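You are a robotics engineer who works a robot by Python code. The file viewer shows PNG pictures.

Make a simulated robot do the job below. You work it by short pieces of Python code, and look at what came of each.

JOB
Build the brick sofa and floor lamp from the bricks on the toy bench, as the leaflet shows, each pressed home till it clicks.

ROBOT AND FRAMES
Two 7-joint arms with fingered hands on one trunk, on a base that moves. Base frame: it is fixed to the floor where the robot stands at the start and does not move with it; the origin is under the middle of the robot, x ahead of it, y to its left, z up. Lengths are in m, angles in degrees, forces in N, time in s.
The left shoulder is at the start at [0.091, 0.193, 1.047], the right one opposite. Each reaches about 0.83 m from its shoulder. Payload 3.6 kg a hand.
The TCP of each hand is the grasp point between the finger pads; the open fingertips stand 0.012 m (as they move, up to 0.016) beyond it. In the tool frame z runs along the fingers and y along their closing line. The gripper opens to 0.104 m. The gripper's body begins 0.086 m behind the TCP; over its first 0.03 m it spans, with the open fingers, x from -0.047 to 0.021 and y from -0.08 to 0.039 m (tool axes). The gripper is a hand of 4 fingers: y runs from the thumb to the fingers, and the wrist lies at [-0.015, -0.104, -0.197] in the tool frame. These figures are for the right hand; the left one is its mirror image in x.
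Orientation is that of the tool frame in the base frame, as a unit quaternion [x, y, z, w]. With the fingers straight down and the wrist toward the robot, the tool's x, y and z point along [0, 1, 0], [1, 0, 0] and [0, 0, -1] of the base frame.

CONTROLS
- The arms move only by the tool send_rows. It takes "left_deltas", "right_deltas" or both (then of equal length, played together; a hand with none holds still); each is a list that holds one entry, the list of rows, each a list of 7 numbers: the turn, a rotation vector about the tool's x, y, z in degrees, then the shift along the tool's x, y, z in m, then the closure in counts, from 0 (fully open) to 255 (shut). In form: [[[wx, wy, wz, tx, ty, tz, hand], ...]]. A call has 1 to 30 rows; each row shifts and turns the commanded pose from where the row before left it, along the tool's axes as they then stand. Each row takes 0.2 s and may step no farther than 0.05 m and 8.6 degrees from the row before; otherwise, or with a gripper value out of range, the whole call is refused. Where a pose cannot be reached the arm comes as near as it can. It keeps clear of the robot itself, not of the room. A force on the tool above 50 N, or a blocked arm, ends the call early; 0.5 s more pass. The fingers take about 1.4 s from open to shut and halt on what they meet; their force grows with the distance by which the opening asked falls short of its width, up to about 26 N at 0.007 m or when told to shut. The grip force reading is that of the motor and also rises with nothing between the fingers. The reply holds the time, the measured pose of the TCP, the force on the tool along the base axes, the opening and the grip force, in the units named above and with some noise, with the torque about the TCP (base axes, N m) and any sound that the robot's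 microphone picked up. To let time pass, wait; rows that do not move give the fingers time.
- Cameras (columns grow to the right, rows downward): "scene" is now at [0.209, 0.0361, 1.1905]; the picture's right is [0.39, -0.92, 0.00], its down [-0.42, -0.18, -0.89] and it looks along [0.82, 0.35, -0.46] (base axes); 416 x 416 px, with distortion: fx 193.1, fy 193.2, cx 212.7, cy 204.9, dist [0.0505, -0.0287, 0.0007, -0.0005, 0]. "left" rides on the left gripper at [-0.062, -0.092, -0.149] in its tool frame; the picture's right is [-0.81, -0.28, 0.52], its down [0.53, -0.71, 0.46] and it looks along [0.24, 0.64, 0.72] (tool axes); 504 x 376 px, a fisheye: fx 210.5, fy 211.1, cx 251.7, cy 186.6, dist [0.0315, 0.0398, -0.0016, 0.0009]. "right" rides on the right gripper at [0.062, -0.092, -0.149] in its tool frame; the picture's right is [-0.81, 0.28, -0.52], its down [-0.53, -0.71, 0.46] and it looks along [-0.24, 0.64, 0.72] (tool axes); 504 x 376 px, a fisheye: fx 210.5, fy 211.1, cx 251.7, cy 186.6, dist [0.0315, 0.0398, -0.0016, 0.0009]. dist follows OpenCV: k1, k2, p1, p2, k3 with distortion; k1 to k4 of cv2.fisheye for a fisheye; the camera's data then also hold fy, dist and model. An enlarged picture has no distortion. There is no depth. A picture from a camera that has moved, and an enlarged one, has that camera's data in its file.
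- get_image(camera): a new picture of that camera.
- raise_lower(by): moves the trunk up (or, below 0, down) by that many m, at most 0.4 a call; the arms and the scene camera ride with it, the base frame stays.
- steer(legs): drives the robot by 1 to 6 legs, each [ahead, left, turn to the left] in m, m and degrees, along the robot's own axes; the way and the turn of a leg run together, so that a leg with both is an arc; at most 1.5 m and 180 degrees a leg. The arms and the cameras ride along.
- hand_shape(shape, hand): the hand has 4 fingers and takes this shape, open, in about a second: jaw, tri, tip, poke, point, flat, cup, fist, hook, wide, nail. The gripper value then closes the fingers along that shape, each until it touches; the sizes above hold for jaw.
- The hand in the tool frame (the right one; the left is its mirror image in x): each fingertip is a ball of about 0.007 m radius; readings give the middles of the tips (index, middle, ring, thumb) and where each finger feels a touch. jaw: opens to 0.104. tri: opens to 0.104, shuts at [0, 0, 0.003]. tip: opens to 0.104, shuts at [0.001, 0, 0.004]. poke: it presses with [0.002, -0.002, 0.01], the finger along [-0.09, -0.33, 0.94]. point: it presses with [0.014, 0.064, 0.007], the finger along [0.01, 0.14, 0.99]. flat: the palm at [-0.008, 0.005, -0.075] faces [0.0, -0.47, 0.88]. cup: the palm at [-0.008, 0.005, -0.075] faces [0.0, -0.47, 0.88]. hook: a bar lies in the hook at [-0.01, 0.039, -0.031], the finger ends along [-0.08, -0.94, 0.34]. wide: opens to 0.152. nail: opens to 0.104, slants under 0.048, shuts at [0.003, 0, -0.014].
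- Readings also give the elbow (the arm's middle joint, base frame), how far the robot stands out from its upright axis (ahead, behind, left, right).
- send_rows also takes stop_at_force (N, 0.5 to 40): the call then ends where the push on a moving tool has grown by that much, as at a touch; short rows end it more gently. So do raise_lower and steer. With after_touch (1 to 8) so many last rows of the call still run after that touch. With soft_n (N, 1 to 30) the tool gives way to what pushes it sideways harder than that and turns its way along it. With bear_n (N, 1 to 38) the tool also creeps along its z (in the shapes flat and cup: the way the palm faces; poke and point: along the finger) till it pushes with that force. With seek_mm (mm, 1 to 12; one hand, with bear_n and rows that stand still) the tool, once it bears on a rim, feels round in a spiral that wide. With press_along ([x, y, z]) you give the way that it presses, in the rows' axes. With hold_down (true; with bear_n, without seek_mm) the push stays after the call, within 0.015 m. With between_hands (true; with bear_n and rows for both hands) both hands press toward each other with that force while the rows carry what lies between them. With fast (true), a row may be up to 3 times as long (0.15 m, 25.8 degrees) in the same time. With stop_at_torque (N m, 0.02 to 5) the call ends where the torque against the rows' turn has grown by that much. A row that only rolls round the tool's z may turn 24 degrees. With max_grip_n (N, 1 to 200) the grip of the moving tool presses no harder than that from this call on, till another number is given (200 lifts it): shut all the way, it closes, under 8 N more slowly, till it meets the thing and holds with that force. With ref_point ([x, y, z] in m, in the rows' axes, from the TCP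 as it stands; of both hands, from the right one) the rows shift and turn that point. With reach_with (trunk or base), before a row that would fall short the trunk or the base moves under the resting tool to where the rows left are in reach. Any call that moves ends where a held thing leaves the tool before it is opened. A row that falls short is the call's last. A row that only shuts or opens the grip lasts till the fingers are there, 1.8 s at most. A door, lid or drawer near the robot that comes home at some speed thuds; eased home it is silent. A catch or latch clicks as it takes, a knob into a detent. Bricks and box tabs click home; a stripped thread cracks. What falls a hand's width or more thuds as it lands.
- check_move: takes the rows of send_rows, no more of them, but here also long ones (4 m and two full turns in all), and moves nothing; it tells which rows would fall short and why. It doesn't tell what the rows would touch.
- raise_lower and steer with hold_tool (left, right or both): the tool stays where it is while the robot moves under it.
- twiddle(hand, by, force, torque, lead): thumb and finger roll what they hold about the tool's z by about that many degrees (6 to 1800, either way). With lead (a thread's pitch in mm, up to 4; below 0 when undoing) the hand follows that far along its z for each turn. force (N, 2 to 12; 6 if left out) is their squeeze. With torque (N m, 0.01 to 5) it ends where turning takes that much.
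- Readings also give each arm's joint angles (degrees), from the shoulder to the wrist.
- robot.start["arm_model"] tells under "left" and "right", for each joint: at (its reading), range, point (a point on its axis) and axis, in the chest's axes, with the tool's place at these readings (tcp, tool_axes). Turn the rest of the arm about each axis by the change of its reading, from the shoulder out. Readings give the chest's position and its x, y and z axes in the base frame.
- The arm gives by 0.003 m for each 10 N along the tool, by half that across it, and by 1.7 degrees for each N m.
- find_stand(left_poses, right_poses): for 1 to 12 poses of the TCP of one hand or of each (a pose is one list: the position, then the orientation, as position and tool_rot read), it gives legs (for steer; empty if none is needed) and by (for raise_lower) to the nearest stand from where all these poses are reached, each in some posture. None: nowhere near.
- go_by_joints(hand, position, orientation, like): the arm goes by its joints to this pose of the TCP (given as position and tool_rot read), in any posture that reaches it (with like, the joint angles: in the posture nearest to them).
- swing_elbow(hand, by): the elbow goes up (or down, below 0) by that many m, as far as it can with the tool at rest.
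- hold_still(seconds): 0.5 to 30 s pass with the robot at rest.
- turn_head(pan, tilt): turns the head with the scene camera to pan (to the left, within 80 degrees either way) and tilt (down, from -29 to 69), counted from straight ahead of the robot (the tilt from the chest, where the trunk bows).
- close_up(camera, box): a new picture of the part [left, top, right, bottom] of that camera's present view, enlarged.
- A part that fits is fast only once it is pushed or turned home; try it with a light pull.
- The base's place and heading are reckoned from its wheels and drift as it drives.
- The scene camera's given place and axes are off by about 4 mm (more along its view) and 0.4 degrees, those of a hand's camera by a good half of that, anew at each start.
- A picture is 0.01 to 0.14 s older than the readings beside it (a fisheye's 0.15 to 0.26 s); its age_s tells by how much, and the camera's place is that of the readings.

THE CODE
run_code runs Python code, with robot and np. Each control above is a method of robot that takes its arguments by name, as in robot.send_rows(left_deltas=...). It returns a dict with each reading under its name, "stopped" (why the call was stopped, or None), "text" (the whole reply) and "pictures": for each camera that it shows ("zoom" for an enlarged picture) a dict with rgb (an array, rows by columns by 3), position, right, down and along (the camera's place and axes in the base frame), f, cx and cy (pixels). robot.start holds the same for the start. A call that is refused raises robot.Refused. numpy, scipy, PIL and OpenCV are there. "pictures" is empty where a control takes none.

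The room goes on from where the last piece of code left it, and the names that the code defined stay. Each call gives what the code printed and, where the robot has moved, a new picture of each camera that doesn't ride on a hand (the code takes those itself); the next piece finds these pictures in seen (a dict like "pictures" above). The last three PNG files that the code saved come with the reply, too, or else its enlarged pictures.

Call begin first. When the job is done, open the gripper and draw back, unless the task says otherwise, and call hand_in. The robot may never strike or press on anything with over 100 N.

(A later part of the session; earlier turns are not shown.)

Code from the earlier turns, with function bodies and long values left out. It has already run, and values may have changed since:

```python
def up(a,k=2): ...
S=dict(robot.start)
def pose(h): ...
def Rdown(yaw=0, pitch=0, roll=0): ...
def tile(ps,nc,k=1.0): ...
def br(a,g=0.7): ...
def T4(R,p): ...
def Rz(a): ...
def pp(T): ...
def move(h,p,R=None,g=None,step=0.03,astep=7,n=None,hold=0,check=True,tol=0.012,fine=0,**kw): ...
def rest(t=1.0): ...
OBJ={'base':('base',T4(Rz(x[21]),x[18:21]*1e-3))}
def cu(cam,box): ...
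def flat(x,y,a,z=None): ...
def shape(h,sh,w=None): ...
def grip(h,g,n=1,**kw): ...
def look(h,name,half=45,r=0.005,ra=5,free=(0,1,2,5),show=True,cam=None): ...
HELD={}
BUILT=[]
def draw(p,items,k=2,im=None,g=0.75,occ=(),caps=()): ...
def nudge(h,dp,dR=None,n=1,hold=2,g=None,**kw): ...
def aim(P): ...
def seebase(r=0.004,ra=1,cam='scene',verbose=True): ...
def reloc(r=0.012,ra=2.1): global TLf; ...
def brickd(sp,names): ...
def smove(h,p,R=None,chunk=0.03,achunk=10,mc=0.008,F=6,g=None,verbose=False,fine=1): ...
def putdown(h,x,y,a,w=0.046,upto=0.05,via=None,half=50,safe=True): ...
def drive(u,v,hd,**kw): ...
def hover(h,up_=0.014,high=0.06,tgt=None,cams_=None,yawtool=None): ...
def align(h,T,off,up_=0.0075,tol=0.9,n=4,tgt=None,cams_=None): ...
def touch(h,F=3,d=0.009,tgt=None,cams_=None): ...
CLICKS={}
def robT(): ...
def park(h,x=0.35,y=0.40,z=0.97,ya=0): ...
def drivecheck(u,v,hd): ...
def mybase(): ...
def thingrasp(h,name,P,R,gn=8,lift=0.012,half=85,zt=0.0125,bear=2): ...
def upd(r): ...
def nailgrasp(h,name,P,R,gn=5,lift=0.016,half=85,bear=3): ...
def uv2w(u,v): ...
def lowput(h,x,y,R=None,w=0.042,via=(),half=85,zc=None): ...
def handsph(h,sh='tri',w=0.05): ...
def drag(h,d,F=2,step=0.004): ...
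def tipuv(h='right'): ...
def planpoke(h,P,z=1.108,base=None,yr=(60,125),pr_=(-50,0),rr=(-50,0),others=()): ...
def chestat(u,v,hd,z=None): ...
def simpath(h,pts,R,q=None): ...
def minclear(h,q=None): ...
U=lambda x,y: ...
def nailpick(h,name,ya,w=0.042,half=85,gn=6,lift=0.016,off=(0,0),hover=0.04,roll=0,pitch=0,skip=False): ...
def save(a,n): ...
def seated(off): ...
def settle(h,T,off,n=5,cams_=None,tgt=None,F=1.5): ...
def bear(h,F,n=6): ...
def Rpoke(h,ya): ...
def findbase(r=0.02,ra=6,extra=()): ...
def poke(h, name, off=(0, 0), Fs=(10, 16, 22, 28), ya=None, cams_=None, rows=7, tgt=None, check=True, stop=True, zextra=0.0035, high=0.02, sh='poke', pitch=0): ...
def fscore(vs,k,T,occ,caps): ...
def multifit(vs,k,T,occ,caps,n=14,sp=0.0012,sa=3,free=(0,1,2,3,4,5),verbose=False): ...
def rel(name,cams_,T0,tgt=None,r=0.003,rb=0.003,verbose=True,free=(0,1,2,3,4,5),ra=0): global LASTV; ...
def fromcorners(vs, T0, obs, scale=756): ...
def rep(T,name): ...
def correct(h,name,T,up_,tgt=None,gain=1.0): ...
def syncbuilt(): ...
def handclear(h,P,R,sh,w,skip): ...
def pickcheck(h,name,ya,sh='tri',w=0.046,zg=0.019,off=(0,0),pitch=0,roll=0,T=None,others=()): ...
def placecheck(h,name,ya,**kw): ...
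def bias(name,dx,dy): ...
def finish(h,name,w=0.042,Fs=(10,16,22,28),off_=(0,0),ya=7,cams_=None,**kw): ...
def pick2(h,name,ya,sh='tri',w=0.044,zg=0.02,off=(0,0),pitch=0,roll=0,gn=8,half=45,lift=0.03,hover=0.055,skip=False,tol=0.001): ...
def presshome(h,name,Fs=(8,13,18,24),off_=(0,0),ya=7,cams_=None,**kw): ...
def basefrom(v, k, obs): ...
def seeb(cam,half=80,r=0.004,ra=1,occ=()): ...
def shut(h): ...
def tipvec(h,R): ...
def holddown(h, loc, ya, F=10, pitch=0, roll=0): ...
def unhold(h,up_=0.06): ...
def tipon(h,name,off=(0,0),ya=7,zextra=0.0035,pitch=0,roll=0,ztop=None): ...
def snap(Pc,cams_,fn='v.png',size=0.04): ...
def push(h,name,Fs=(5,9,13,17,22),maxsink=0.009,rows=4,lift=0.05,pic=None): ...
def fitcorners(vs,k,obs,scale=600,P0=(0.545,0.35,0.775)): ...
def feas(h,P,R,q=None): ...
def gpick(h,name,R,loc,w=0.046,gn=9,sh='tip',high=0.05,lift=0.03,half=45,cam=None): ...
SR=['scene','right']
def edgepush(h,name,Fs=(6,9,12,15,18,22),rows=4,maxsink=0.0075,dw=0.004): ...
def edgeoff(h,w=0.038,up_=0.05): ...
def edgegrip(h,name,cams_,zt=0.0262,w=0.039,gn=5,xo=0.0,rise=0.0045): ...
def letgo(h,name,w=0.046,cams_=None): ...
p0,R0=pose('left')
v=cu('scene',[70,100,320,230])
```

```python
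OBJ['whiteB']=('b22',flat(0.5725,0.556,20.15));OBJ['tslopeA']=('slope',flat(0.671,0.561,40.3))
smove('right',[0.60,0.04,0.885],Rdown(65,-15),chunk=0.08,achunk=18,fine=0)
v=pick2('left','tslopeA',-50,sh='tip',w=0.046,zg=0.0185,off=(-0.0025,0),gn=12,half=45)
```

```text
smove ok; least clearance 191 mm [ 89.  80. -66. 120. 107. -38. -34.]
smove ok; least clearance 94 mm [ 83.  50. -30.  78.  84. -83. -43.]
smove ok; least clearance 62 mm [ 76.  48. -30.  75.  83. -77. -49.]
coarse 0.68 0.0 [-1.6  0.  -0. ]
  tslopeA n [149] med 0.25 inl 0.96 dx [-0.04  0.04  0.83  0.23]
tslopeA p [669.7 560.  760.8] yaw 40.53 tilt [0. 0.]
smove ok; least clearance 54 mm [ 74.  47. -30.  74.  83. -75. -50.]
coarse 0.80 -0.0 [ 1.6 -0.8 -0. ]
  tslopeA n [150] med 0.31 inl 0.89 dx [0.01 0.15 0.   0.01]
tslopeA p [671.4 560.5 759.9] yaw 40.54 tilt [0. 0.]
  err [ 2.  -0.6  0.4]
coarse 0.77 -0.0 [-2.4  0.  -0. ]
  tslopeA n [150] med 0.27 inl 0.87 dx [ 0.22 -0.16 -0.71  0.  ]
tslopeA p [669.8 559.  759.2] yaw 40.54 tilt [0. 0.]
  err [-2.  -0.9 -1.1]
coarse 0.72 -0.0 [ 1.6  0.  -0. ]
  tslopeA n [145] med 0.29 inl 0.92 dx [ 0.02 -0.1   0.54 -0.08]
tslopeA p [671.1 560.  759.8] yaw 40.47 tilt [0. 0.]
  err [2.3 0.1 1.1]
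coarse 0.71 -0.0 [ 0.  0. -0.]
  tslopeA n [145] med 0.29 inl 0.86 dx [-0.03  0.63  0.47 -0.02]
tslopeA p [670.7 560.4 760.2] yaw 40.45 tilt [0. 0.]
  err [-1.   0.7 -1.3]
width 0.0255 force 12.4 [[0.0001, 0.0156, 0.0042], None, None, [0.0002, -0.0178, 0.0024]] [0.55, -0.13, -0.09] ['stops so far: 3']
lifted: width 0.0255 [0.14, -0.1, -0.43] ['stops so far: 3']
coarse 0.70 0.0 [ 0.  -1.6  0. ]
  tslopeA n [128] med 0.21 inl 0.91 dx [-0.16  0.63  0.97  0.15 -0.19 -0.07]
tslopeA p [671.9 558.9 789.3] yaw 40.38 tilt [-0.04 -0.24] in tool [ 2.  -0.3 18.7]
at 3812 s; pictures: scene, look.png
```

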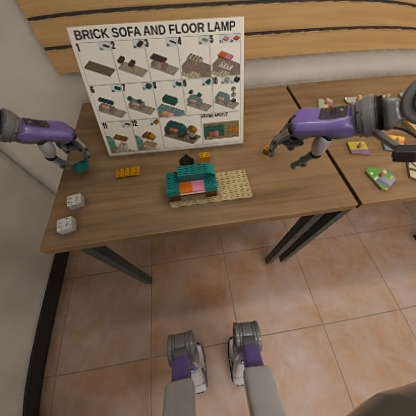

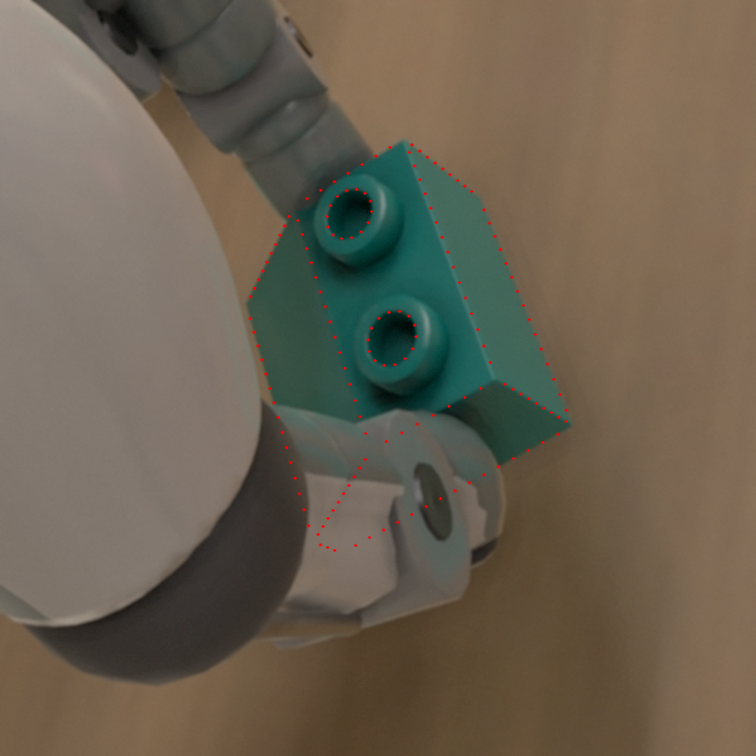

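```python
SL=['scene','left']
tg=bias('tslopeA',-2,0)
T,off=hover('left',up_=0.028,high=0.045,cams_=SL,tgt=tg)
T,off=align('left',T,off,up_=0.022,tol=1.0,cams_=SL,tgt=tg,n=3)
if abs(off[0])<1.2:
    nudge('left',[0,0,-0.009],n=9,hold=0,stop_at_force=2.5)
    T,off=touch('left',F=2,d=0.013,cams_=SL)
    if off[2]<5.6: T,off=settle('left',T,off,n=4,cams_=SL,F=1.5)
print(S.get('left_touch'),S['left_grip_width'],HELD['left'][1][:3,3])
```

```text
smove ok; least clearance 102 mm [  79.   25.  -49.  122.   24. -108.   58.]
smove ok; least clearance 103 mm [  77.   25.  -50.  122.   23. -106.   58.]
  scene n [293, 1601] med 0.22 inl 0.91 dx [-0.23 -0.1  -0.35  0.01  0.06  0.03]
  left n [194, 1794] med 0.29 inl 0.93 dx [-0.46 -0.48  0.93 -0.1   0.03  0.03]
  tslopeA n [61, 111] med 0.33 inl 0.91 dx [-0.16  0.47  0.73 -0.57 -0.3   0.2 ]
tslopeA off(col,row,up) mm [-0.53 -1.68 27.84] yaw 0.09 tilt [ 0.16 -0.19] | base p [611.6 206.8 759.6] yaw -82.53 tilt [-0.   -0.06]
  asked [ 1.79 -0.22 -5.85] got [ 0.5 -1.  -3.8] rot asked [-0.19  0.17 -0.09] got [0. 0. 0.]
tslopeA off(col,row,up) mm [-0.26  0.28 22.81] yaw 0.03 tilt [ 0.15 -0.2 ] | base p [611.2 206.6 760.1] yaw -82.53 tilt [-0.01 -0.07]
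touch True [-0.29, -0.24, 0.16] None
tslopeA off(col,row,up) mm [-3.14  0.18  4.61] yaw -0.89 tilt [0.21 0.27] | base p [612.1 207.  759.3] yaw -82.49 tilt [-0.04 -0.1 ]
  slide [ 0.22 -2.48  0.  ] turn 0.9 [-0.25, 0.11, 0.52] None
tslopeA off(col,row,up) mm [-0.67  0.09  4.26] yaw 0.03 tilt [-0.22  0.07] | base p [611.2 206.7 760.3] yaw -82.53 tilt [-0.05 -0.12]
  slide [ 0.   -0.53  0.  ] turn -0.0 [-0.09, 0.84, 0.68] None
tslopeA off(col,row,up) mm [ 0.02 -0.23  3.67] yaw 0.13 tilt [0.43 0.14] | base p [611.8 207.1 759.8] yaw -82.55 tilt [-0.06 -0.14]
[[-0.0002, 0.0144, 0.0038], None, None, [-0.0003, -0.016, 0.0034]] 0.0241 [ 0.0011 -0.0009  0.0194]
at 3840 s; pictures: scene, rel.png
```

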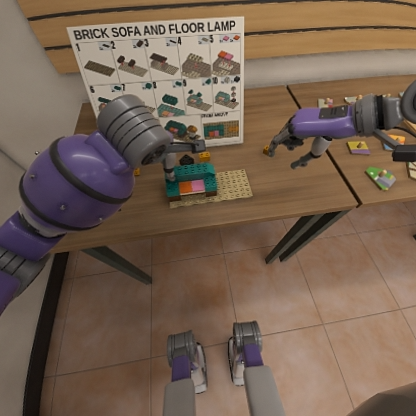

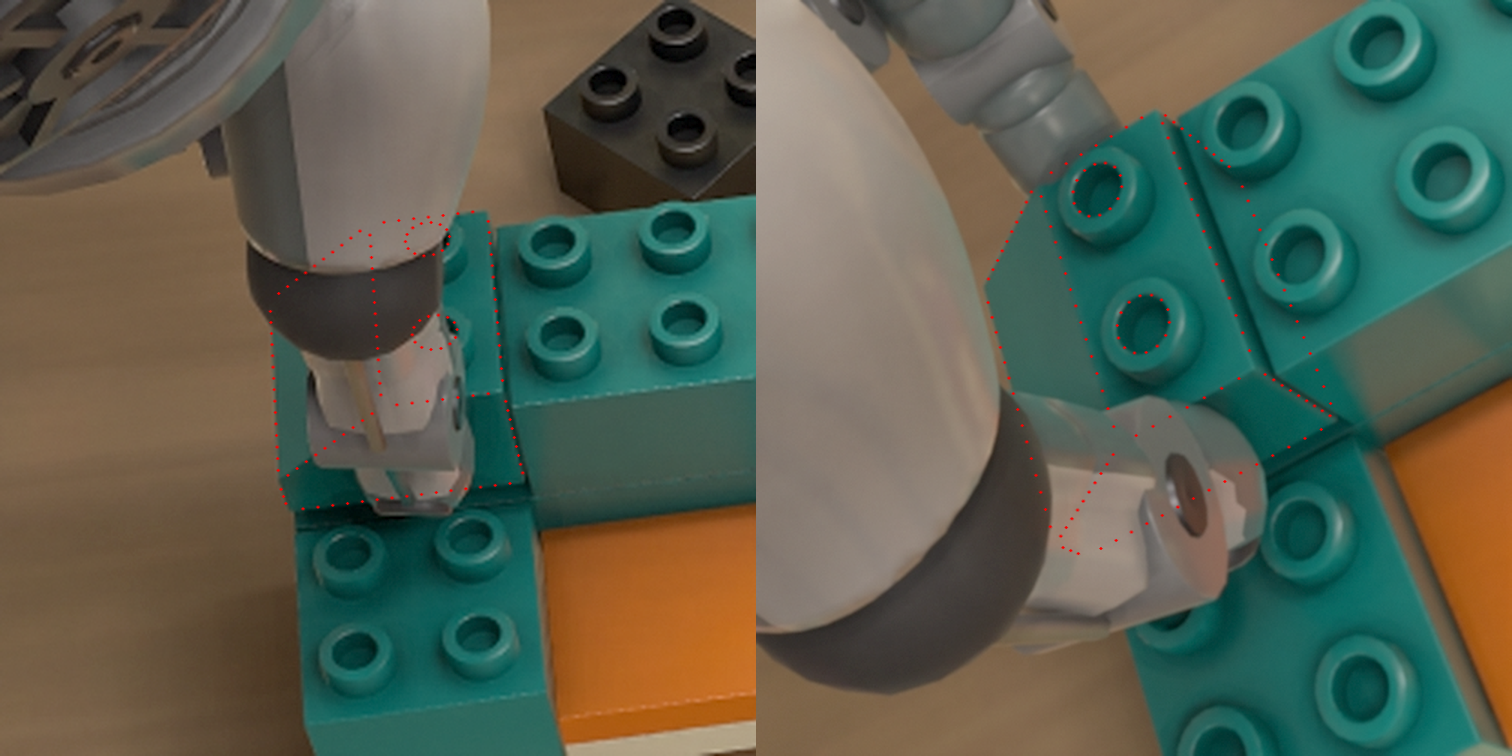

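```python
grip('left',255,max_grip_n=20,n=2);rest(0.5);print(S['left_grasp_force'],S['left_grip_width'])
ok=edgepush('left','tslopeA',Fs=(5,9,12,15,18),rows=4,maxsink=0.007)
if ok:
    bear('left',15,3);T,off=letgo('left','tslopeA',w=0.042,cams_=SL)
else: T,off=rel('tslopeA',SL,T,None,verbose=False)
```

```text
19.7 0.0232
bear 5 dz -2.0 [-0.39, 0.44, 3.84] None None 0.0232
      [[0.0003, 0.015, 0.0045], None, None, [0.001, -0.0167, 0.0031]] 19.7
bear 9 dz -0.2 [-0.79, 0.94, 7.79] None None 0.0233
      [[0.0, 0.0153, 0.0038], None, None, [0.0, -0.0176, 0.0036]] 20.3
bear 12 dz -0.5 [-1.6, 1.17, 10.62] None None 0.0236
      [[-0.0004, 0.015, 0.0039], None, None, [-0.0007, -0.0172, 0.0037]] 19.6
bear 15 dz -2.0 [-1.68, 1.9, 12.06] None None 0.0233
      [[-0.0002, 0.0146, 0.0038], None, None, [0.0003, -0.0168, 0.003]] 19.9
bear 18 dz -0.8 [-2.93, 2.3, 17.17] click None 0.0233
      [[0.0005, 0.0148, 0.0042], None, None, [0.0004, -0.0179, 0.0031]] 20.0
bear 15 dz 0.3 [-2.44, 1.54, 16.01] None None 0.0233
bear 5 dz 1.0 [-0.68, 0.67, 6.65] None None 0.0237
bear 1.5 dz 0.3 [-0.04, 0.3, 2.18] None None 0.0235
  base moved [-0.2 -0.3  0.3] turned -0.1
tslopeA off(col,row,up) mm [ 0.05 -0.19  0.13] yaw 0.05 tilt [0.2  0.14] | base p [611.5 206.8 760.2] yaw -82.49 tilt [-0.04 -0.13]
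at 3855 s; pictures: scene, base.png, rel.png
```

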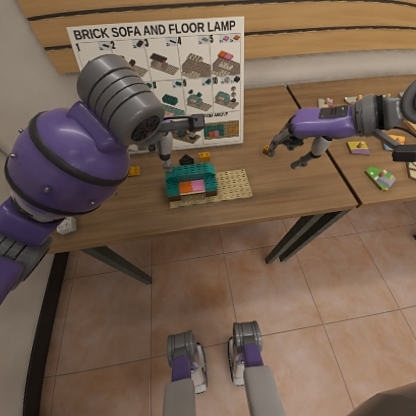

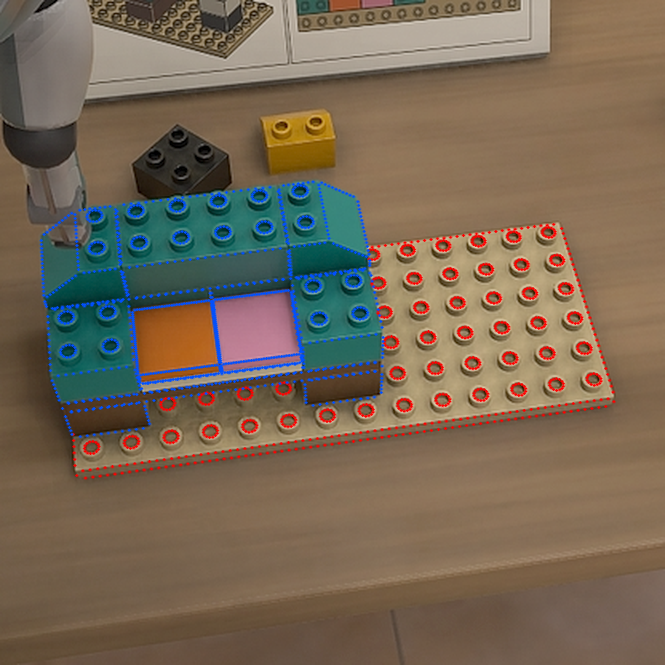

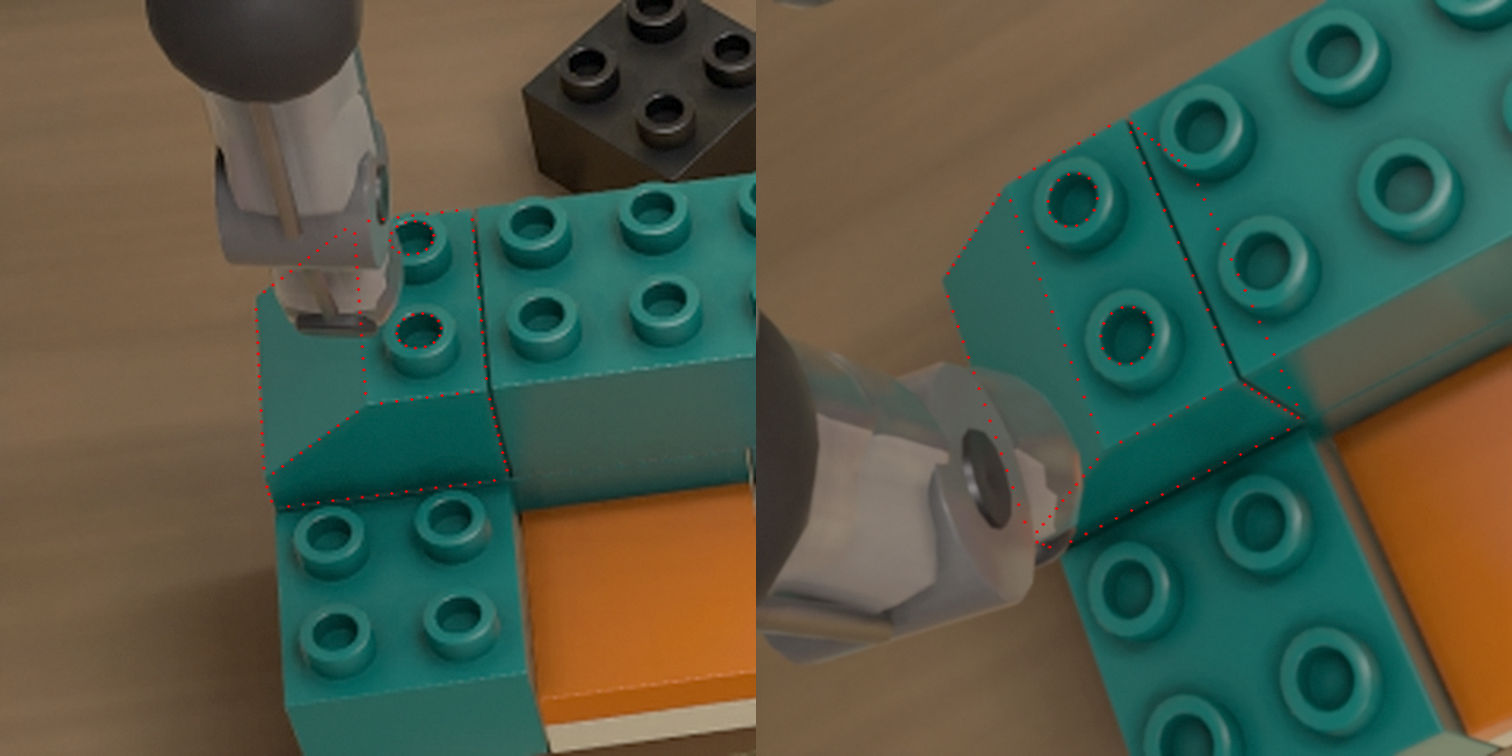

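```python
smove('left',[0.57,0.48,0.885],Rdown(-55,-15),chunk=0.07,achunk=18,fine=0);rest(0.6)
a=cu('scene',[198,110,242,146]);b=cu('scene',[208,72,246,110]);c=cu('scene',[158,112,204,150])
save(tile([br(up(x['rgb'],1.4)) for x in(a,b,c)],3),'l1.png')
for h,ya in(('right',51),('right',141),('left',-39),('right',-39)):
    for pit in(0,):
        pickcheck(h,'black',ya,zg=0.0185,w=0.044,pitch=pit)
placecheck('right','black',7,zg=0.0185,w=0.044);placecheck('right','black',97,zg=0.0185,w=0.044)
```

```text
smove ok; least clearance 126 mm [ 52.  67. -16. 111. 103. -60. -41.]
black right yaw 51 [(22.0, 'yslopeA', 18), (23.8, 'base', 16), (24.1, 'tealB', 12)] ({'board': (34.0, 34), 'wedge': (34.0, 34), 'wall': (307.0, 21), 'table': (6.0, 36)}, np.float64(0.0), array([ 98.,  24., -79.,  85.,  58., -53.,  17.]))
black right yaw 141 [(5.3, 'yslopeA', 16), (17.6, 'base', 23), (19.7, 'tealA', 21)] ({'board': (46.0, 29), 'wedge': (44.0, 29), 'wall': (238.0, 10), 'table': (8.0, 36)}, np.float64(0.0107), array([ 108.,   -9.,  -77.,   11.,  105.,  -93., -117.]))
black left yaw -39 [(-1.9, 'yslopeA', 23), (24.9, 'base', 16), (25.7, 'tslopeA', 12)] ({'board': (34.0, 34), 'wedge': (34.0, 34), 'wall': (307.0, 21), 'table': (6.0, 36)}, np.float64(0.0), array([ 77.,  20., -46.,  87.,  46., -70.,  -2.]))
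black right yaw -39 [(-2.2, 'yslopeA', 30), (24.9, 'base', 16), (25.7, 'tslopeA', 12)] ({'board': (31.0, 34), 'wedge': (31.0, 34), 'wall': (312.0, 32), 'table': (6.0, 36)}, np.float64(0.0), array([ 101.,    2.,  -85.,   70.,   34., -102.,  111.]))
black right yaw 8 [(2.9, 'base', 25), (44.9, 'tslopeB', 20), (47.3, 'bplateB', 23)] ({'board': (112.0, 32), 'wedge': (115.0, 34), 'wall': (398.0, 32), 'table': (13.0, 36)}, np.float64(0.0), array([ 79.,  45., -66., 123.,  27., -84.,  67.]))
black right yaw 98 [(2.9, 'base', 32), (4.8, 'teal2B', 21), (4.8, 'tealC', 28)] ({'board': (137.0, 40), 'wedge': (136.0, 40), 'wall': (388.0, 10), 'table': (13.0, 36)}, np.float64(0.0), array([ 96.,  48., -77.,  95., 102., -61., -55.]))
at 3865 s; pictures: scene, l1.png
```

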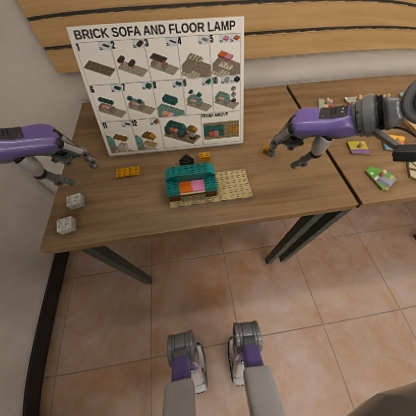

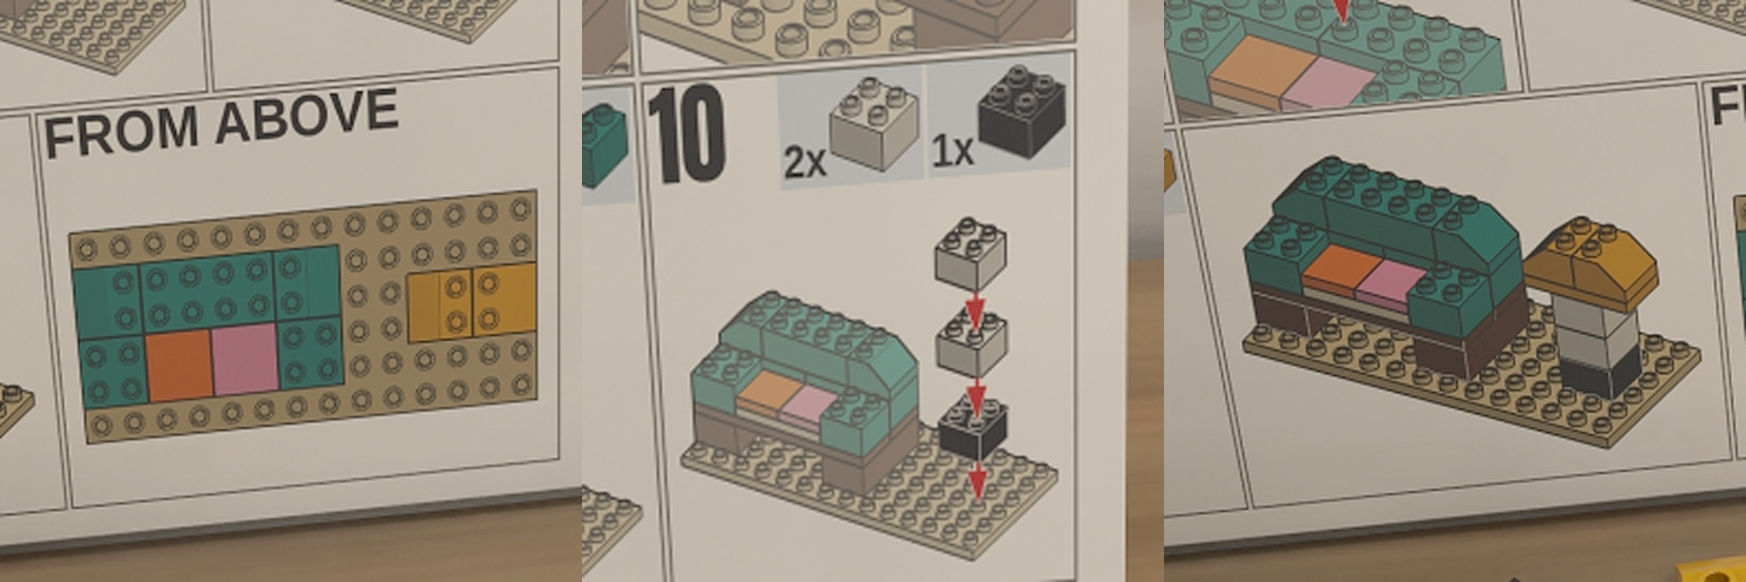

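```python
v=pick2('right','black',51,sh='tri',w=0.045,zg=0.0188,gn=12,half=45,hover=0.06)
```

```text
smove ok; least clearance 75 mm [107.  26. -74.  90.  65. -63.  18.]
smove ok; least clearance 44 mm [102.  25. -77.  88.  61. -57.  18.]
coarse 0.70 0.0 [ 0.  0. -0.]
  black n [130] med 0.19 inl 0.97 dx [-0.24 -0.25  0.04 -0.03]
black p [705.  273.3 760. ] yaw 50.88 tilt [0. 0.]
smove ok; least clearance 35 mm [100.  25. -78.  86.  59. -55.  18.]
coarse 0.65 -0.0 [ 0.8  0.8 -0. ]
  black n [129] med 0.22 inl 0.95 dx [-0.38  0.12  1.04 -0.  ]
black p [704.6 274.2 761. ] yaw 50.88 tilt [0. 0.]
  err [-0.1  0.1 -0.8]
coarse 0.50 -0.0 [-0.8  0.8 -0. ]
  black n [118] med 0.21 inl 0.98 dx [ 1.5  -0.81 -1.61  0.05]
black p [705.  274.7 759.4] yaw 50.93 tilt [0. 0.]
  err [-0.4 -1.1 -0.5]
width 0.0277 force 12.5 [[0.0085, 0.0144, 0.0046], [-0.009, 0.0154, 0.0025], None, [0.0003, -0.0166, 0.0035]] [0.03, 0.42, 0.12] ['stops so far: 3']
lifted: width 0.027 [-0.03, -0.1, 0.21] ['stops so far: 3']
coarse 0.46 0.0 [-0.8 -0.8 -0.8]
  black n [97] med 0.21 inl 0.94 dx [-0.78  0.06  1.41 -1.95  0.15  0.63]
black p [704.1 272.2 790.8] yaw 51.56 tilt [-1.42  1.34] in tool [-1.2 -2.8 19. ]
at 3895 s; pictures: scene, look.png
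```

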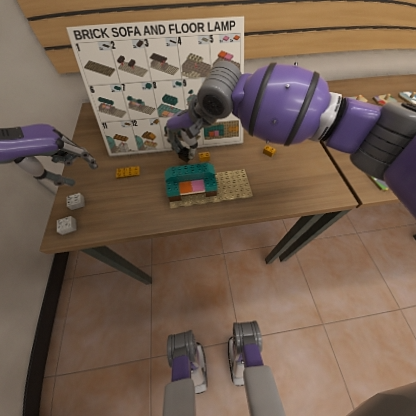

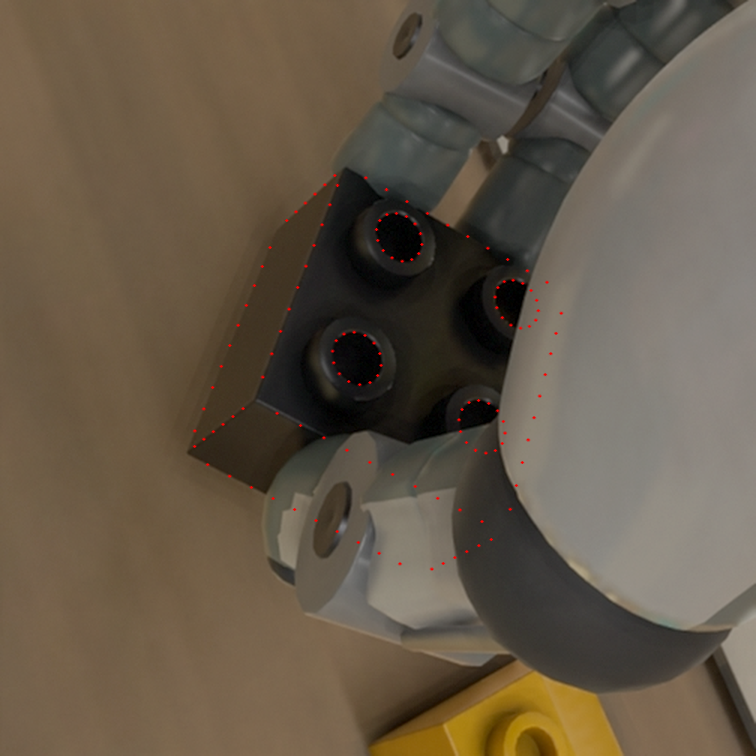

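```python
p0,R0=pose('right');smove('right',[p0[0],p0[1],0.875],R0,fine=0)
HELD['right']=('black',T4(pose('right')[1].T@Rz(50.9),[-0.001,-0.0015,0.019]))
T,off=hover('right',up_=0.014,high=0.05,cams_=SR,yawtool=7.5)
T,off=align('right',T,off,up_=0.008,tol=0.9,cams_=SR,n=3)
T,off=touch('right',F=2.5,d=0.009,cams_=SR)
if off[2]<5.4: T,off=settle('right',T,off,n=4,cams_=SR,F=1.5)
print(HELD['right'][1][:3,3])
```

```text
smove ok; least clearance 56 mm [107.  26. -76.  90.  65. -62.  19.]
smove ok; least clearance 102 mm [101.  48. -74. 128.  44. -88.  74.]
smove ok; least clearance 118 mm [ 93.  48. -79. 124.  32. -80.  75.]
  scene n [507, 1386] med 0.16 inl 0.96 dx [-0.34 -0.1  -0.21 -0.11 -0.04 -0.04]
  right n [184, 1193] med 0.21 inl 0.96 dx [ 0.19  0.39 -1.03  0.01 -0.06 -0.1 ]
  black n [67, 90] med 0.25 inl 0.90 dx [ 0.29 -0.22 -0.3  -0.4   0.37  1.22]
black off(col,row,up) mm [ 1.69 -0.21 13.73] yaw 1.26 tilt [-0.48  0.5 ] | base p [611.5 207.  760. ] yaw -82.53 tilt [ 0.06 -0.08]
  asked [-0.12  1.53 -5.7 ] got [ 1.6  1.8 -4.8] rot asked [ 0.53 -0.44 -1.26] got [ 0.52 -0.45 -1.46]
black off(col,row,up) mm [-0.83 -0.13  8.31] yaw -0.23 tilt [-0.1   0.02] | base p [611.5 207.  760. ] yaw -82.53 tilt [ 0.06 -0.08]
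touch True [0.08, 0.27, 0.85] None
black off(col,row,up) mm [-0.06 -0.15  3.4 ] yaw -0.25 tilt [-0.28  0.03] | base p [611.8 207.  760.2] yaw -82.43 tilt [ 0.05 -0.08]
[-0.0031 -0.002   0.0197]
at 3917 s; pictures: scene, rel.png
```

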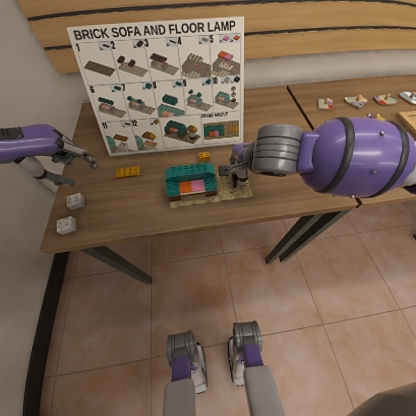

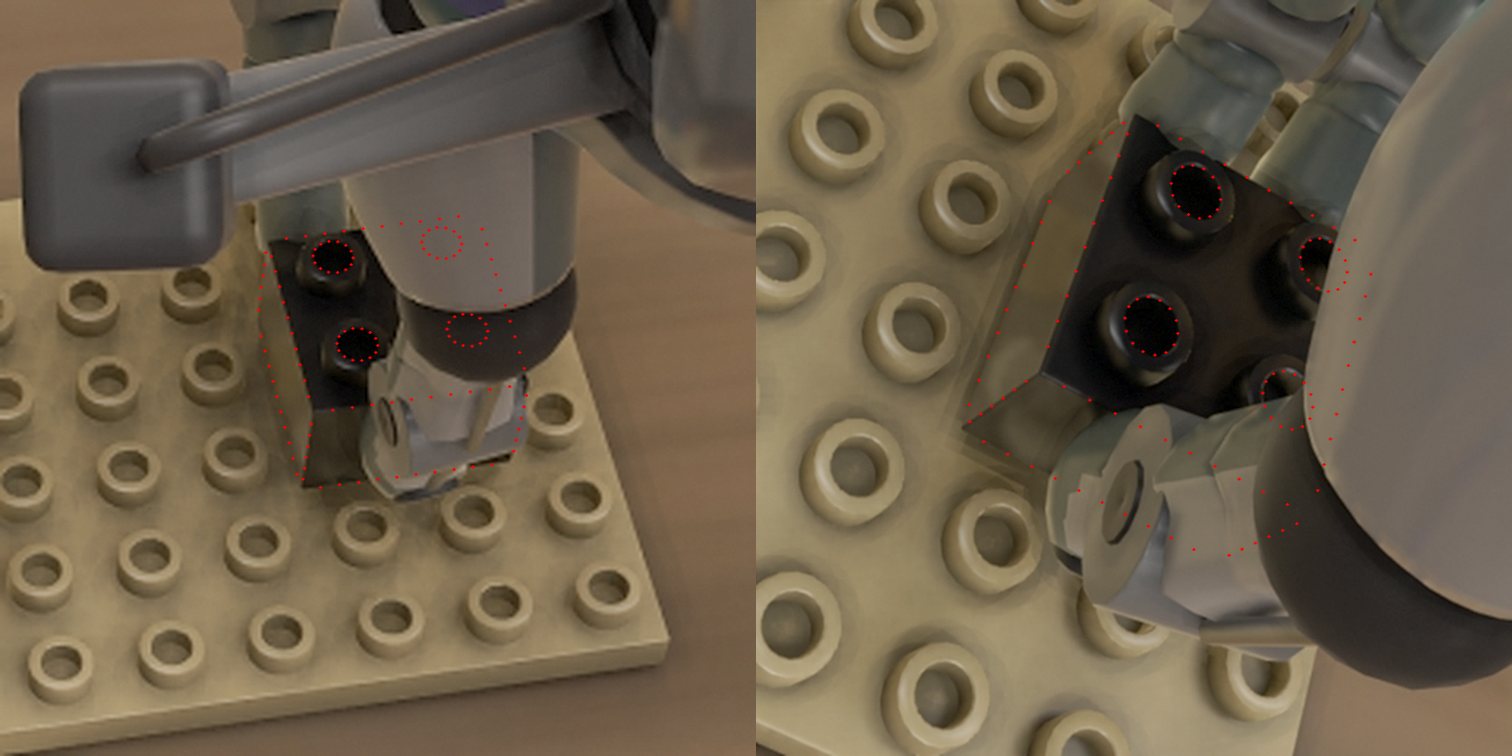

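```python
def inhandpress(h,name,cams_,Fs=(5,9,12,15,18,22),gn=20,w=0.044):
    grip(h,255,max_grip_n=gn,n=2);rest(0.5);print(S[h+'_grasp_force'],S[h+'_grip_width'])
    ok=edgepush(h,name,Fs=Fs,rows=4,maxsink=0.0075)
    if ok:
        bear(h,max(15,CLICKS[name][-1][1]),2);return letgo(h,name,w=w,cams_=cams_)
    print('NO CLICK');return rel(name,cams_,OBJ[name][1],None,verbose=False)
T,off=inhandpress('right','black',SR)
```

```text
20.4 0.0246
bear 5 dz -0.6 [-0.42, -0.59, 3.5] None None 0.0241
      [[0.0087, 0.014, 0.0039], [-0.0097, 0.0143, 0.0041], None, [0.0016, -0.0181, 0.0035]] 20.2
bear 9 dz -0.4 [-1.26, -1.07, 6.97] None None 0.0241
      [[0.0092, 0.0138, 0.0035], [-0.0089, 0.0143, 0.0036], None, [0.0008, -0.0173, 0.0031]] 19.7
bear 12 dz -4.0 [-2.2, -1.15, 8.49] click None 0.0241
      [[0.0088, 0.0148, 0.0046], [-0.0092, 0.014, 0.0032], None, [0.0002, -0.0172, 0.0026]] 20.1
bear 15 dz -0.2 [-2.68, -1.78, 12.0] None None 0.0242
bear 5 dz 0.6 [-1.43, -0.87, 7.02] None None 0.024
bear 1.5 dz 1.0 [0.01, -0.3, 2.56] None None 0.024
  base moved [ 0.5  0.  -0. ] turned -0.1
black off(col,row,up) mm [-0.1  -0.01  0.01] yaw -0.13 tilt [-0.04  0.03] | base p [612.  207.1 759.8] yaw -82.49 tilt [ 0.08 -0.07]
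at 3929 s; pictures: scene, base.png, rel.png
```

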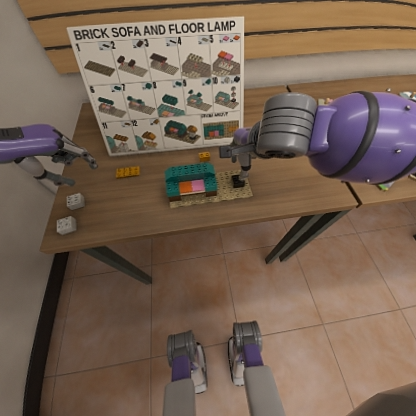

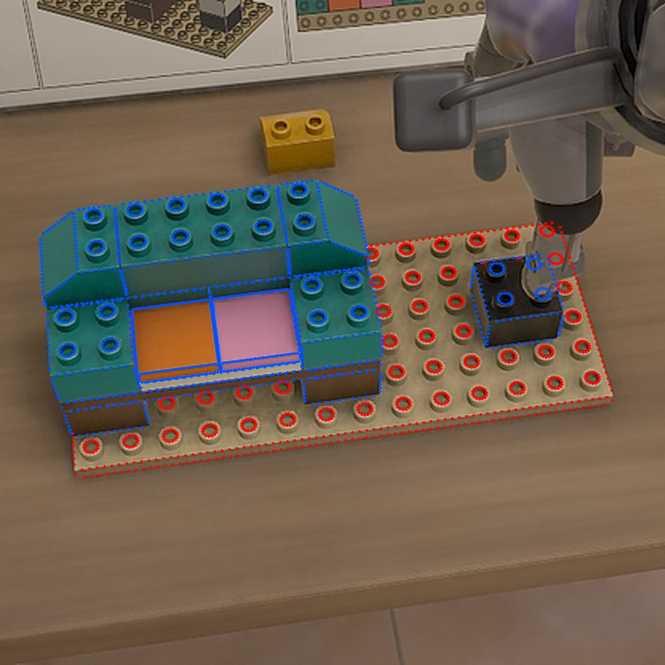

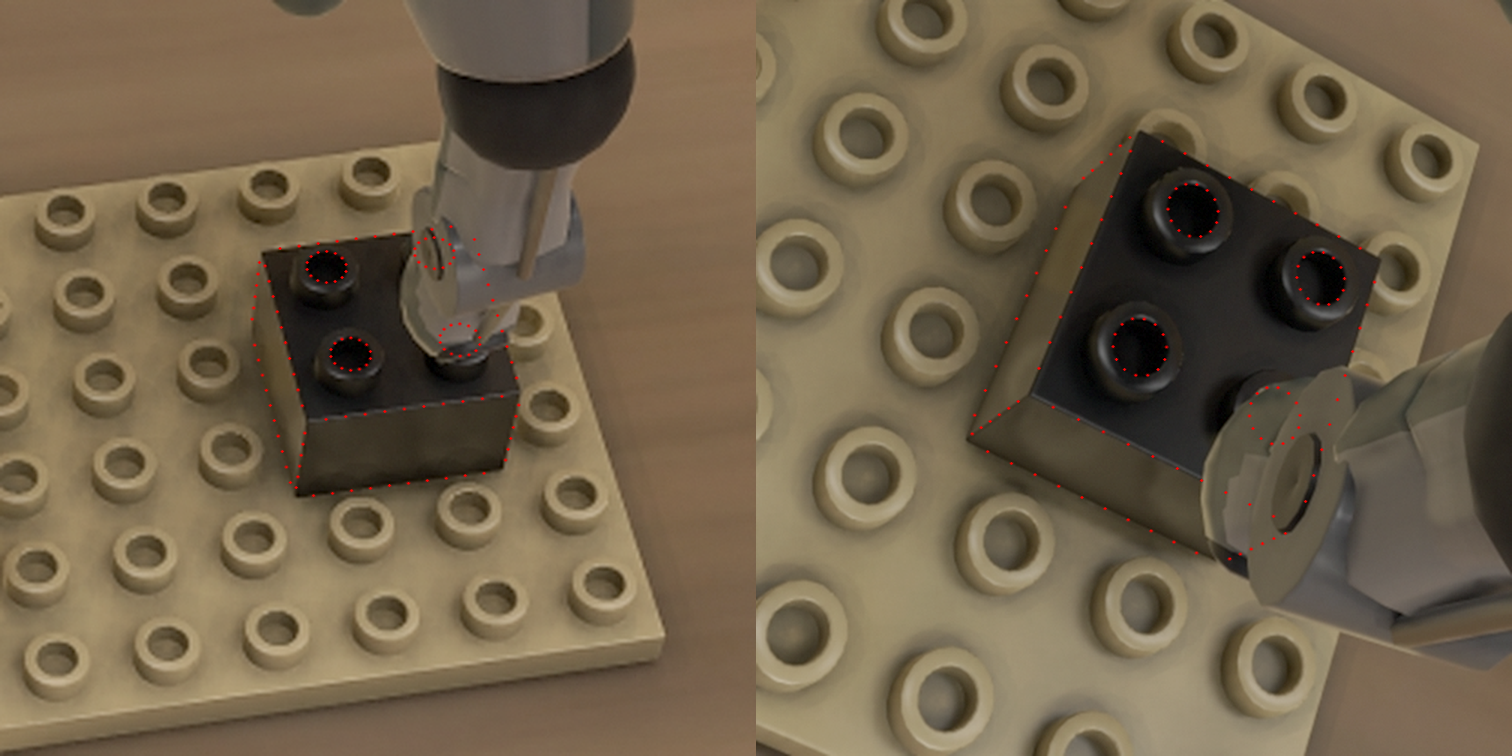

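```python
for n in('whiteA','whiteB'): look('left',n,18,cam='scene',show=False)
for h,ya in(('right',20),('right',110),('left',-70),('left',20)):
    for n in('whiteB','whiteA'): pickcheck(h,n,ya,zg=0.017,w=0.045)
for h,ya in(('left',-83),('left',7)): placecheck(h,'whiteA',ya,zg=0.017,w=0.044)
```

```text
coarse 0.89 0.0 [ 0.  0. -0.]
  whiteA n [155] med 0.18 inl 0.98 dx [ 0.24 -0.27  0.41 -0.01]
whiteA p [504.5 555.1 760.8] yaw -69.92 tilt [0. 0.]
coarse 0.84 0.0 [ 0.8  0.  -0. ]
  whiteB n [152] med 0.23 inl 0.98 dx [-0.02  0.22 -0.14 -0.12]
whiteB p [573.2 556.5 759.8] yaw 20.03 tilt [0. 0.]
whiteB right yaw 20 [(4.5, 'whiteA', 16), (83.5, 'yplate', 33), (188.8, 'tslopeA', 7)] ({'board': (121.0, 39), 'wedge': (162.0, 44), 'wall': (402.0, 39), 'table': (6.0, 29)}, np.float64(0.0236), array([ 97., -20., -90.,  65.,  29., -71.,  78.]))
whiteA right yaw 20 [(1.1, 'whiteB', 30), (129.1, 'yplate', 33), (206.7, 'teal2A', 8)] ({'board': (181.0, 39), 'wedge': (211.0, 41), 'wall': (466.0, 39), 'table': (6.0, 43)}, np.float64(0.0231), array([ 92., -20., -90.,  76.,  23., -80.,  82.]))
whiteB right yaw 110 [(31.8, 'whiteA', 23), (75.5, 'yplate', 16), (140.9, 'tslopeA', 36)] ({'board': (157.0, 46), 'wedge': (172.0, 27), 'wall': (390.0, 10), 'table': (8.0, 29)}, np.float64(0.0216), array([104., -20., -90.,  42., 102., -49., -52.]))
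whiteA right yaw 110 [(32.6, 'whiteB', 35), (135.5, 'yplate', 13), (160.8, 'tslopeA', 1)] ({'board': (211.0, 18), 'wedge': (225.0, 13), 'wall': (441.0, 10), 'table': (7.0, 29)}, np.float64(0.0083), array([102., -20., -90.,  53.,  93., -51., -39.]))
whiteB left yaw -70 [(40.0, 'whiteA', 16), (67.8, 'yplate', 28), (179.7, 'tealA', 21)] ({'board': (134.0, 40), 'wedge': (172.0, 32), 'wall': (410.0, 21), 'table': (5.0, 36)}, np.float64(0.0), array([ 62.,  58., -29.,  86.,  97., -78., -67.]))
whiteA left yaw -70 [(30.5, 'whiteB', 33), (125.3, 'yplate', 28), (189.1, 'teal2A', 21)] ({'board': (199.0, 40), 'wedge': (226.0, 40), 'wall': (478.0, 21), 'table': (6.0, 36)}, np.float64(0.0), array([ 43.,  71., -21., 102., 104., -68., -67.]))
whiteB left yaw 20 [(4.5, 'whiteA', 16), (89.9, 'yplate', 23), (173.2, 'tslopeA', 36)] ({'board': (131.0, 32), 'wedge': (185.0, 34), 'wall': (401.0, 32), 'table': (5.0, 36)}, np.float64(0.0), array([ 38.,  50., -11., 120.,  28., -80.,  43.]))
whiteA left yaw 20 [(1.1, 'whiteB', 23), (130.4, 'yplate', 21), (205.0, 'teal2A', 36)] ({'board': (192.0, 32), 'wedge': (230.0, 34), 'wall': (469.0, 32), 'table': (6.0, 36)}, np.float64(0.0), array([ 20.,  40.,   8., 133.,  25., -84.,  34.]))
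whiteA left yaw -82 [(8.7, 'black', 25), (10.0, 'tslopeB', 13), (17.3, 'teal2B', 16)] ({'board': (143.0, 40), 'wedge': (148.0, 42), 'wall': (391.0, 10), 'table': (30.0, 36)}, np.float64(0.0), array([ 85.,   9., -58.,  84.,  68., -74., -30.]))
whiteA left yaw 8 [(8.7, 'black', 32), (20.7, 'base', 32), (28.8, 'tslopeB', 33)] ({'board': (120.0, 32), 'wedge': (124.0, 32), 'wall': (397.0, 32), 'table': (30.0, 36)}, np.float64(0.0), array([  73.,   -4.,  -60.,   97.,    1., -103.,   61.]))
at 3929 s; pictures: 4896_zoom.png, 4898_zoom.png
```

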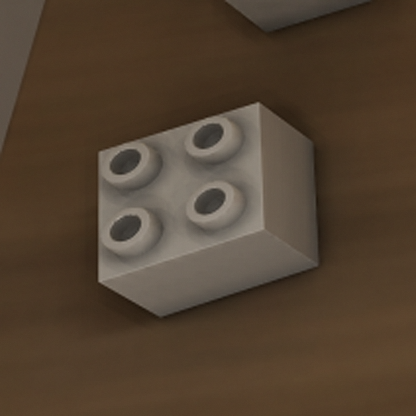

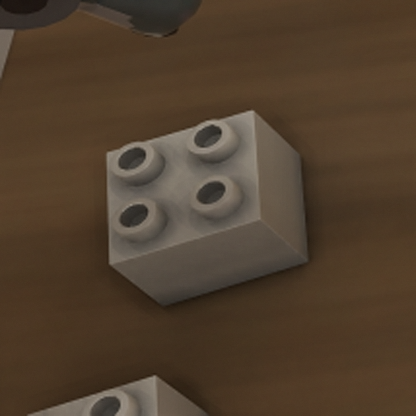

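```python
move('right',pose('right')[0]+[0,0,0.04],step=0.008)
smove('right',[0.62,-0.075,0.87],Rdown(65,-15),chunk=0.08,achunk=18,fine=0)
v=pick2('left','whiteA',-70,sh='tri',w=0.045,zg=0.017,gn=12,half=45,tol=0.0013)
```

```text
smove ok; least clearance 160 mm [ 87.  86. -67. 101. 134. -48. -68.]
smove ok; least clearance 201 mm [ 51.  77. -15. 106. 111. -78. -58.]
smove ok; least clearance 144 mm [ 44.  74. -17. 104. 106. -71. -63.]
coarse 0.69 0.0 [-1.6  0.  -0. ]
  whiteA n [127] med 0.24 inl 0.97 dx [-0.15  0.24 -0.21 -0.22]
whiteA p [504.2 556.8 759.7] yaw -70.14 tilt [0. 0.]
smove ok; least clearance 125 mm [ 42.  72. -18. 103. 104. -69. -66.]
coarse 0.73 -0.0 [ 1.6  0.  -0. ]
  whiteA n [137] med 0.28 inl 0.93 dx [ 0.    0.3   0.37 -0.11]
whiteA p [505.  555.4 760.3] yaw -70.25 tilt [0. 0.]
  err [ 0.7 -2.  -2.8]
coarse 0.64 -0.0 [-0.8 -0.8 -0. ]
  whiteA n [115] med 0.25 inl 0.96 dx [ 0.25  0.49 -0.01  0.17]
whiteA p [504.5 555.8 760.3] yaw -70.08 tilt [0. 0.]
  err [ 1.3  0.8 -0.9]
width 0.0262 force 12.2 [[-0.0098, 0.0149, 0.004], [0.0091, 0.0151, 0.0045], None, [0.0006, -0.0154, 0.0033]] [-0.07, 0.02, 0.02] ['stops so far: 3']
lifted: width 0.0262 [0.13, 0.04, 0.0] ['stops so far: 3']
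coarse 0.58 0.0 [ 2.4 -1.6 -0.8]
  whiteA n [102] med 0.25 inl 0.84 dx [ 0.35 -0.02 -1.06 -0.33  0.83 -0.76]
whiteA p [506.8 554.4 788.9] yaw -70.84 tilt [ 0.59 -0.68] in tool [-0.1  2.5 19.5]
at 3964 s; pictures: scene, look.png
```

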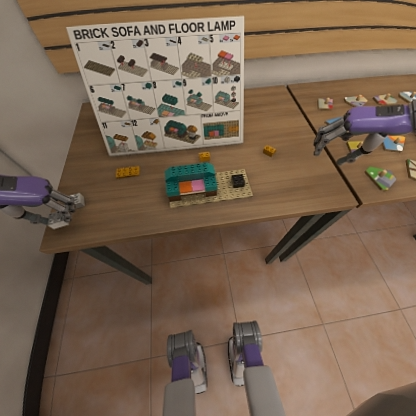

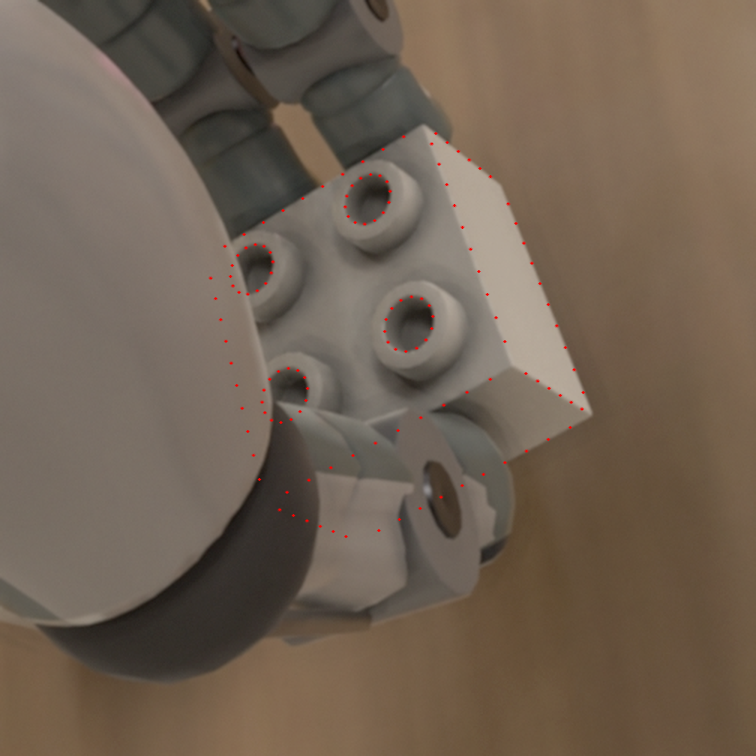

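```python
p0,R0=pose('left');move('left',[p0[0]+0.02,p0[1]-0.01,0.885],step=0.008)
T,off=hover('left',up_=0.014,high=0.05,cams_=SR,yawtool=-82.5)
T,off=align('left',T,off,up_=0.008,tol=0.9,cams_=SR,n=3)
T,off=touch('left',F=2.5,d=0.009,cams_=SR)
if off[2]<5.4: T,off=settle('left',T,off,n=4,cams_=SR,F=1.5)
print(HELD['left'][1][:3,3])
```

```text
smove ok; least clearance 136 mm [ 92.   8. -53.  89.  70. -82. -23.]
smove ok; least clearance 116 mm [ 85.   9. -56.  87.  67. -76. -28.]
  scene n [411, 1417] med 0.23 inl 0.95 dx [-0.15  0.03 -0.33 -0.14 -0.04 -0.03]
  right n [440, 1713] med 0.36 inl 0.91 dx [ 2.3  -0.51  1.41  0.05 -0.1   0.06]
  whiteA n [135, 70] med 0.29 inl 0.90 dx [ 0.12  0.03 -0.15 -0.37  0.26 -1.26]
whiteA off(col,row,up) mm [-2.73 -0.28 15.38] yaw 1.38 tilt [0.44 0.22] | base p [612.2 207.  759.5] yaw -82.52 tilt [ 0.21 -0.02]
  asked [ 0.5  -2.53 -7.39] got [-1.3 -2.5 -8.2] rot asked [-0.42 -0.27 -1.38] got [-0.58  0.07 -1.38]
whiteA off(col,row,up) mm [-0.47 -0.78  7.48] yaw -1.36 tilt [0.22 0.53] | base p [611.9 207.1 759.8] yaw -82.50 tilt [ 0.17 -0.04]
  asked [ 0.63 -0.34  0.5 ] got [ 1.   0.  -0.1] rot asked [-0.14 -0.56  1.36] got [ 0.14 -0.44  0.92]
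whiteA off(col,row,up) mm [-0.75 -0.04  7.5 ] yaw -0.17 tilt [-0.56 -0.45] | base p [612.2 207.  759.6] yaw -82.52 tilt [ 0.2  -0.02]
touch True [-0.24, 0.3, 0.1] None
whiteA off(col,row,up) mm [-0.07  0.09  3.21] yaw 0.06 tilt [-0.45 -0.7 ] | base p [612.1 207.7 759.8] yaw -82.38 tilt [ 0.14 -0.04]
[-0.0003 -0.0004  0.018 ]
at 3998 s; pictures: scene, rel.png
```

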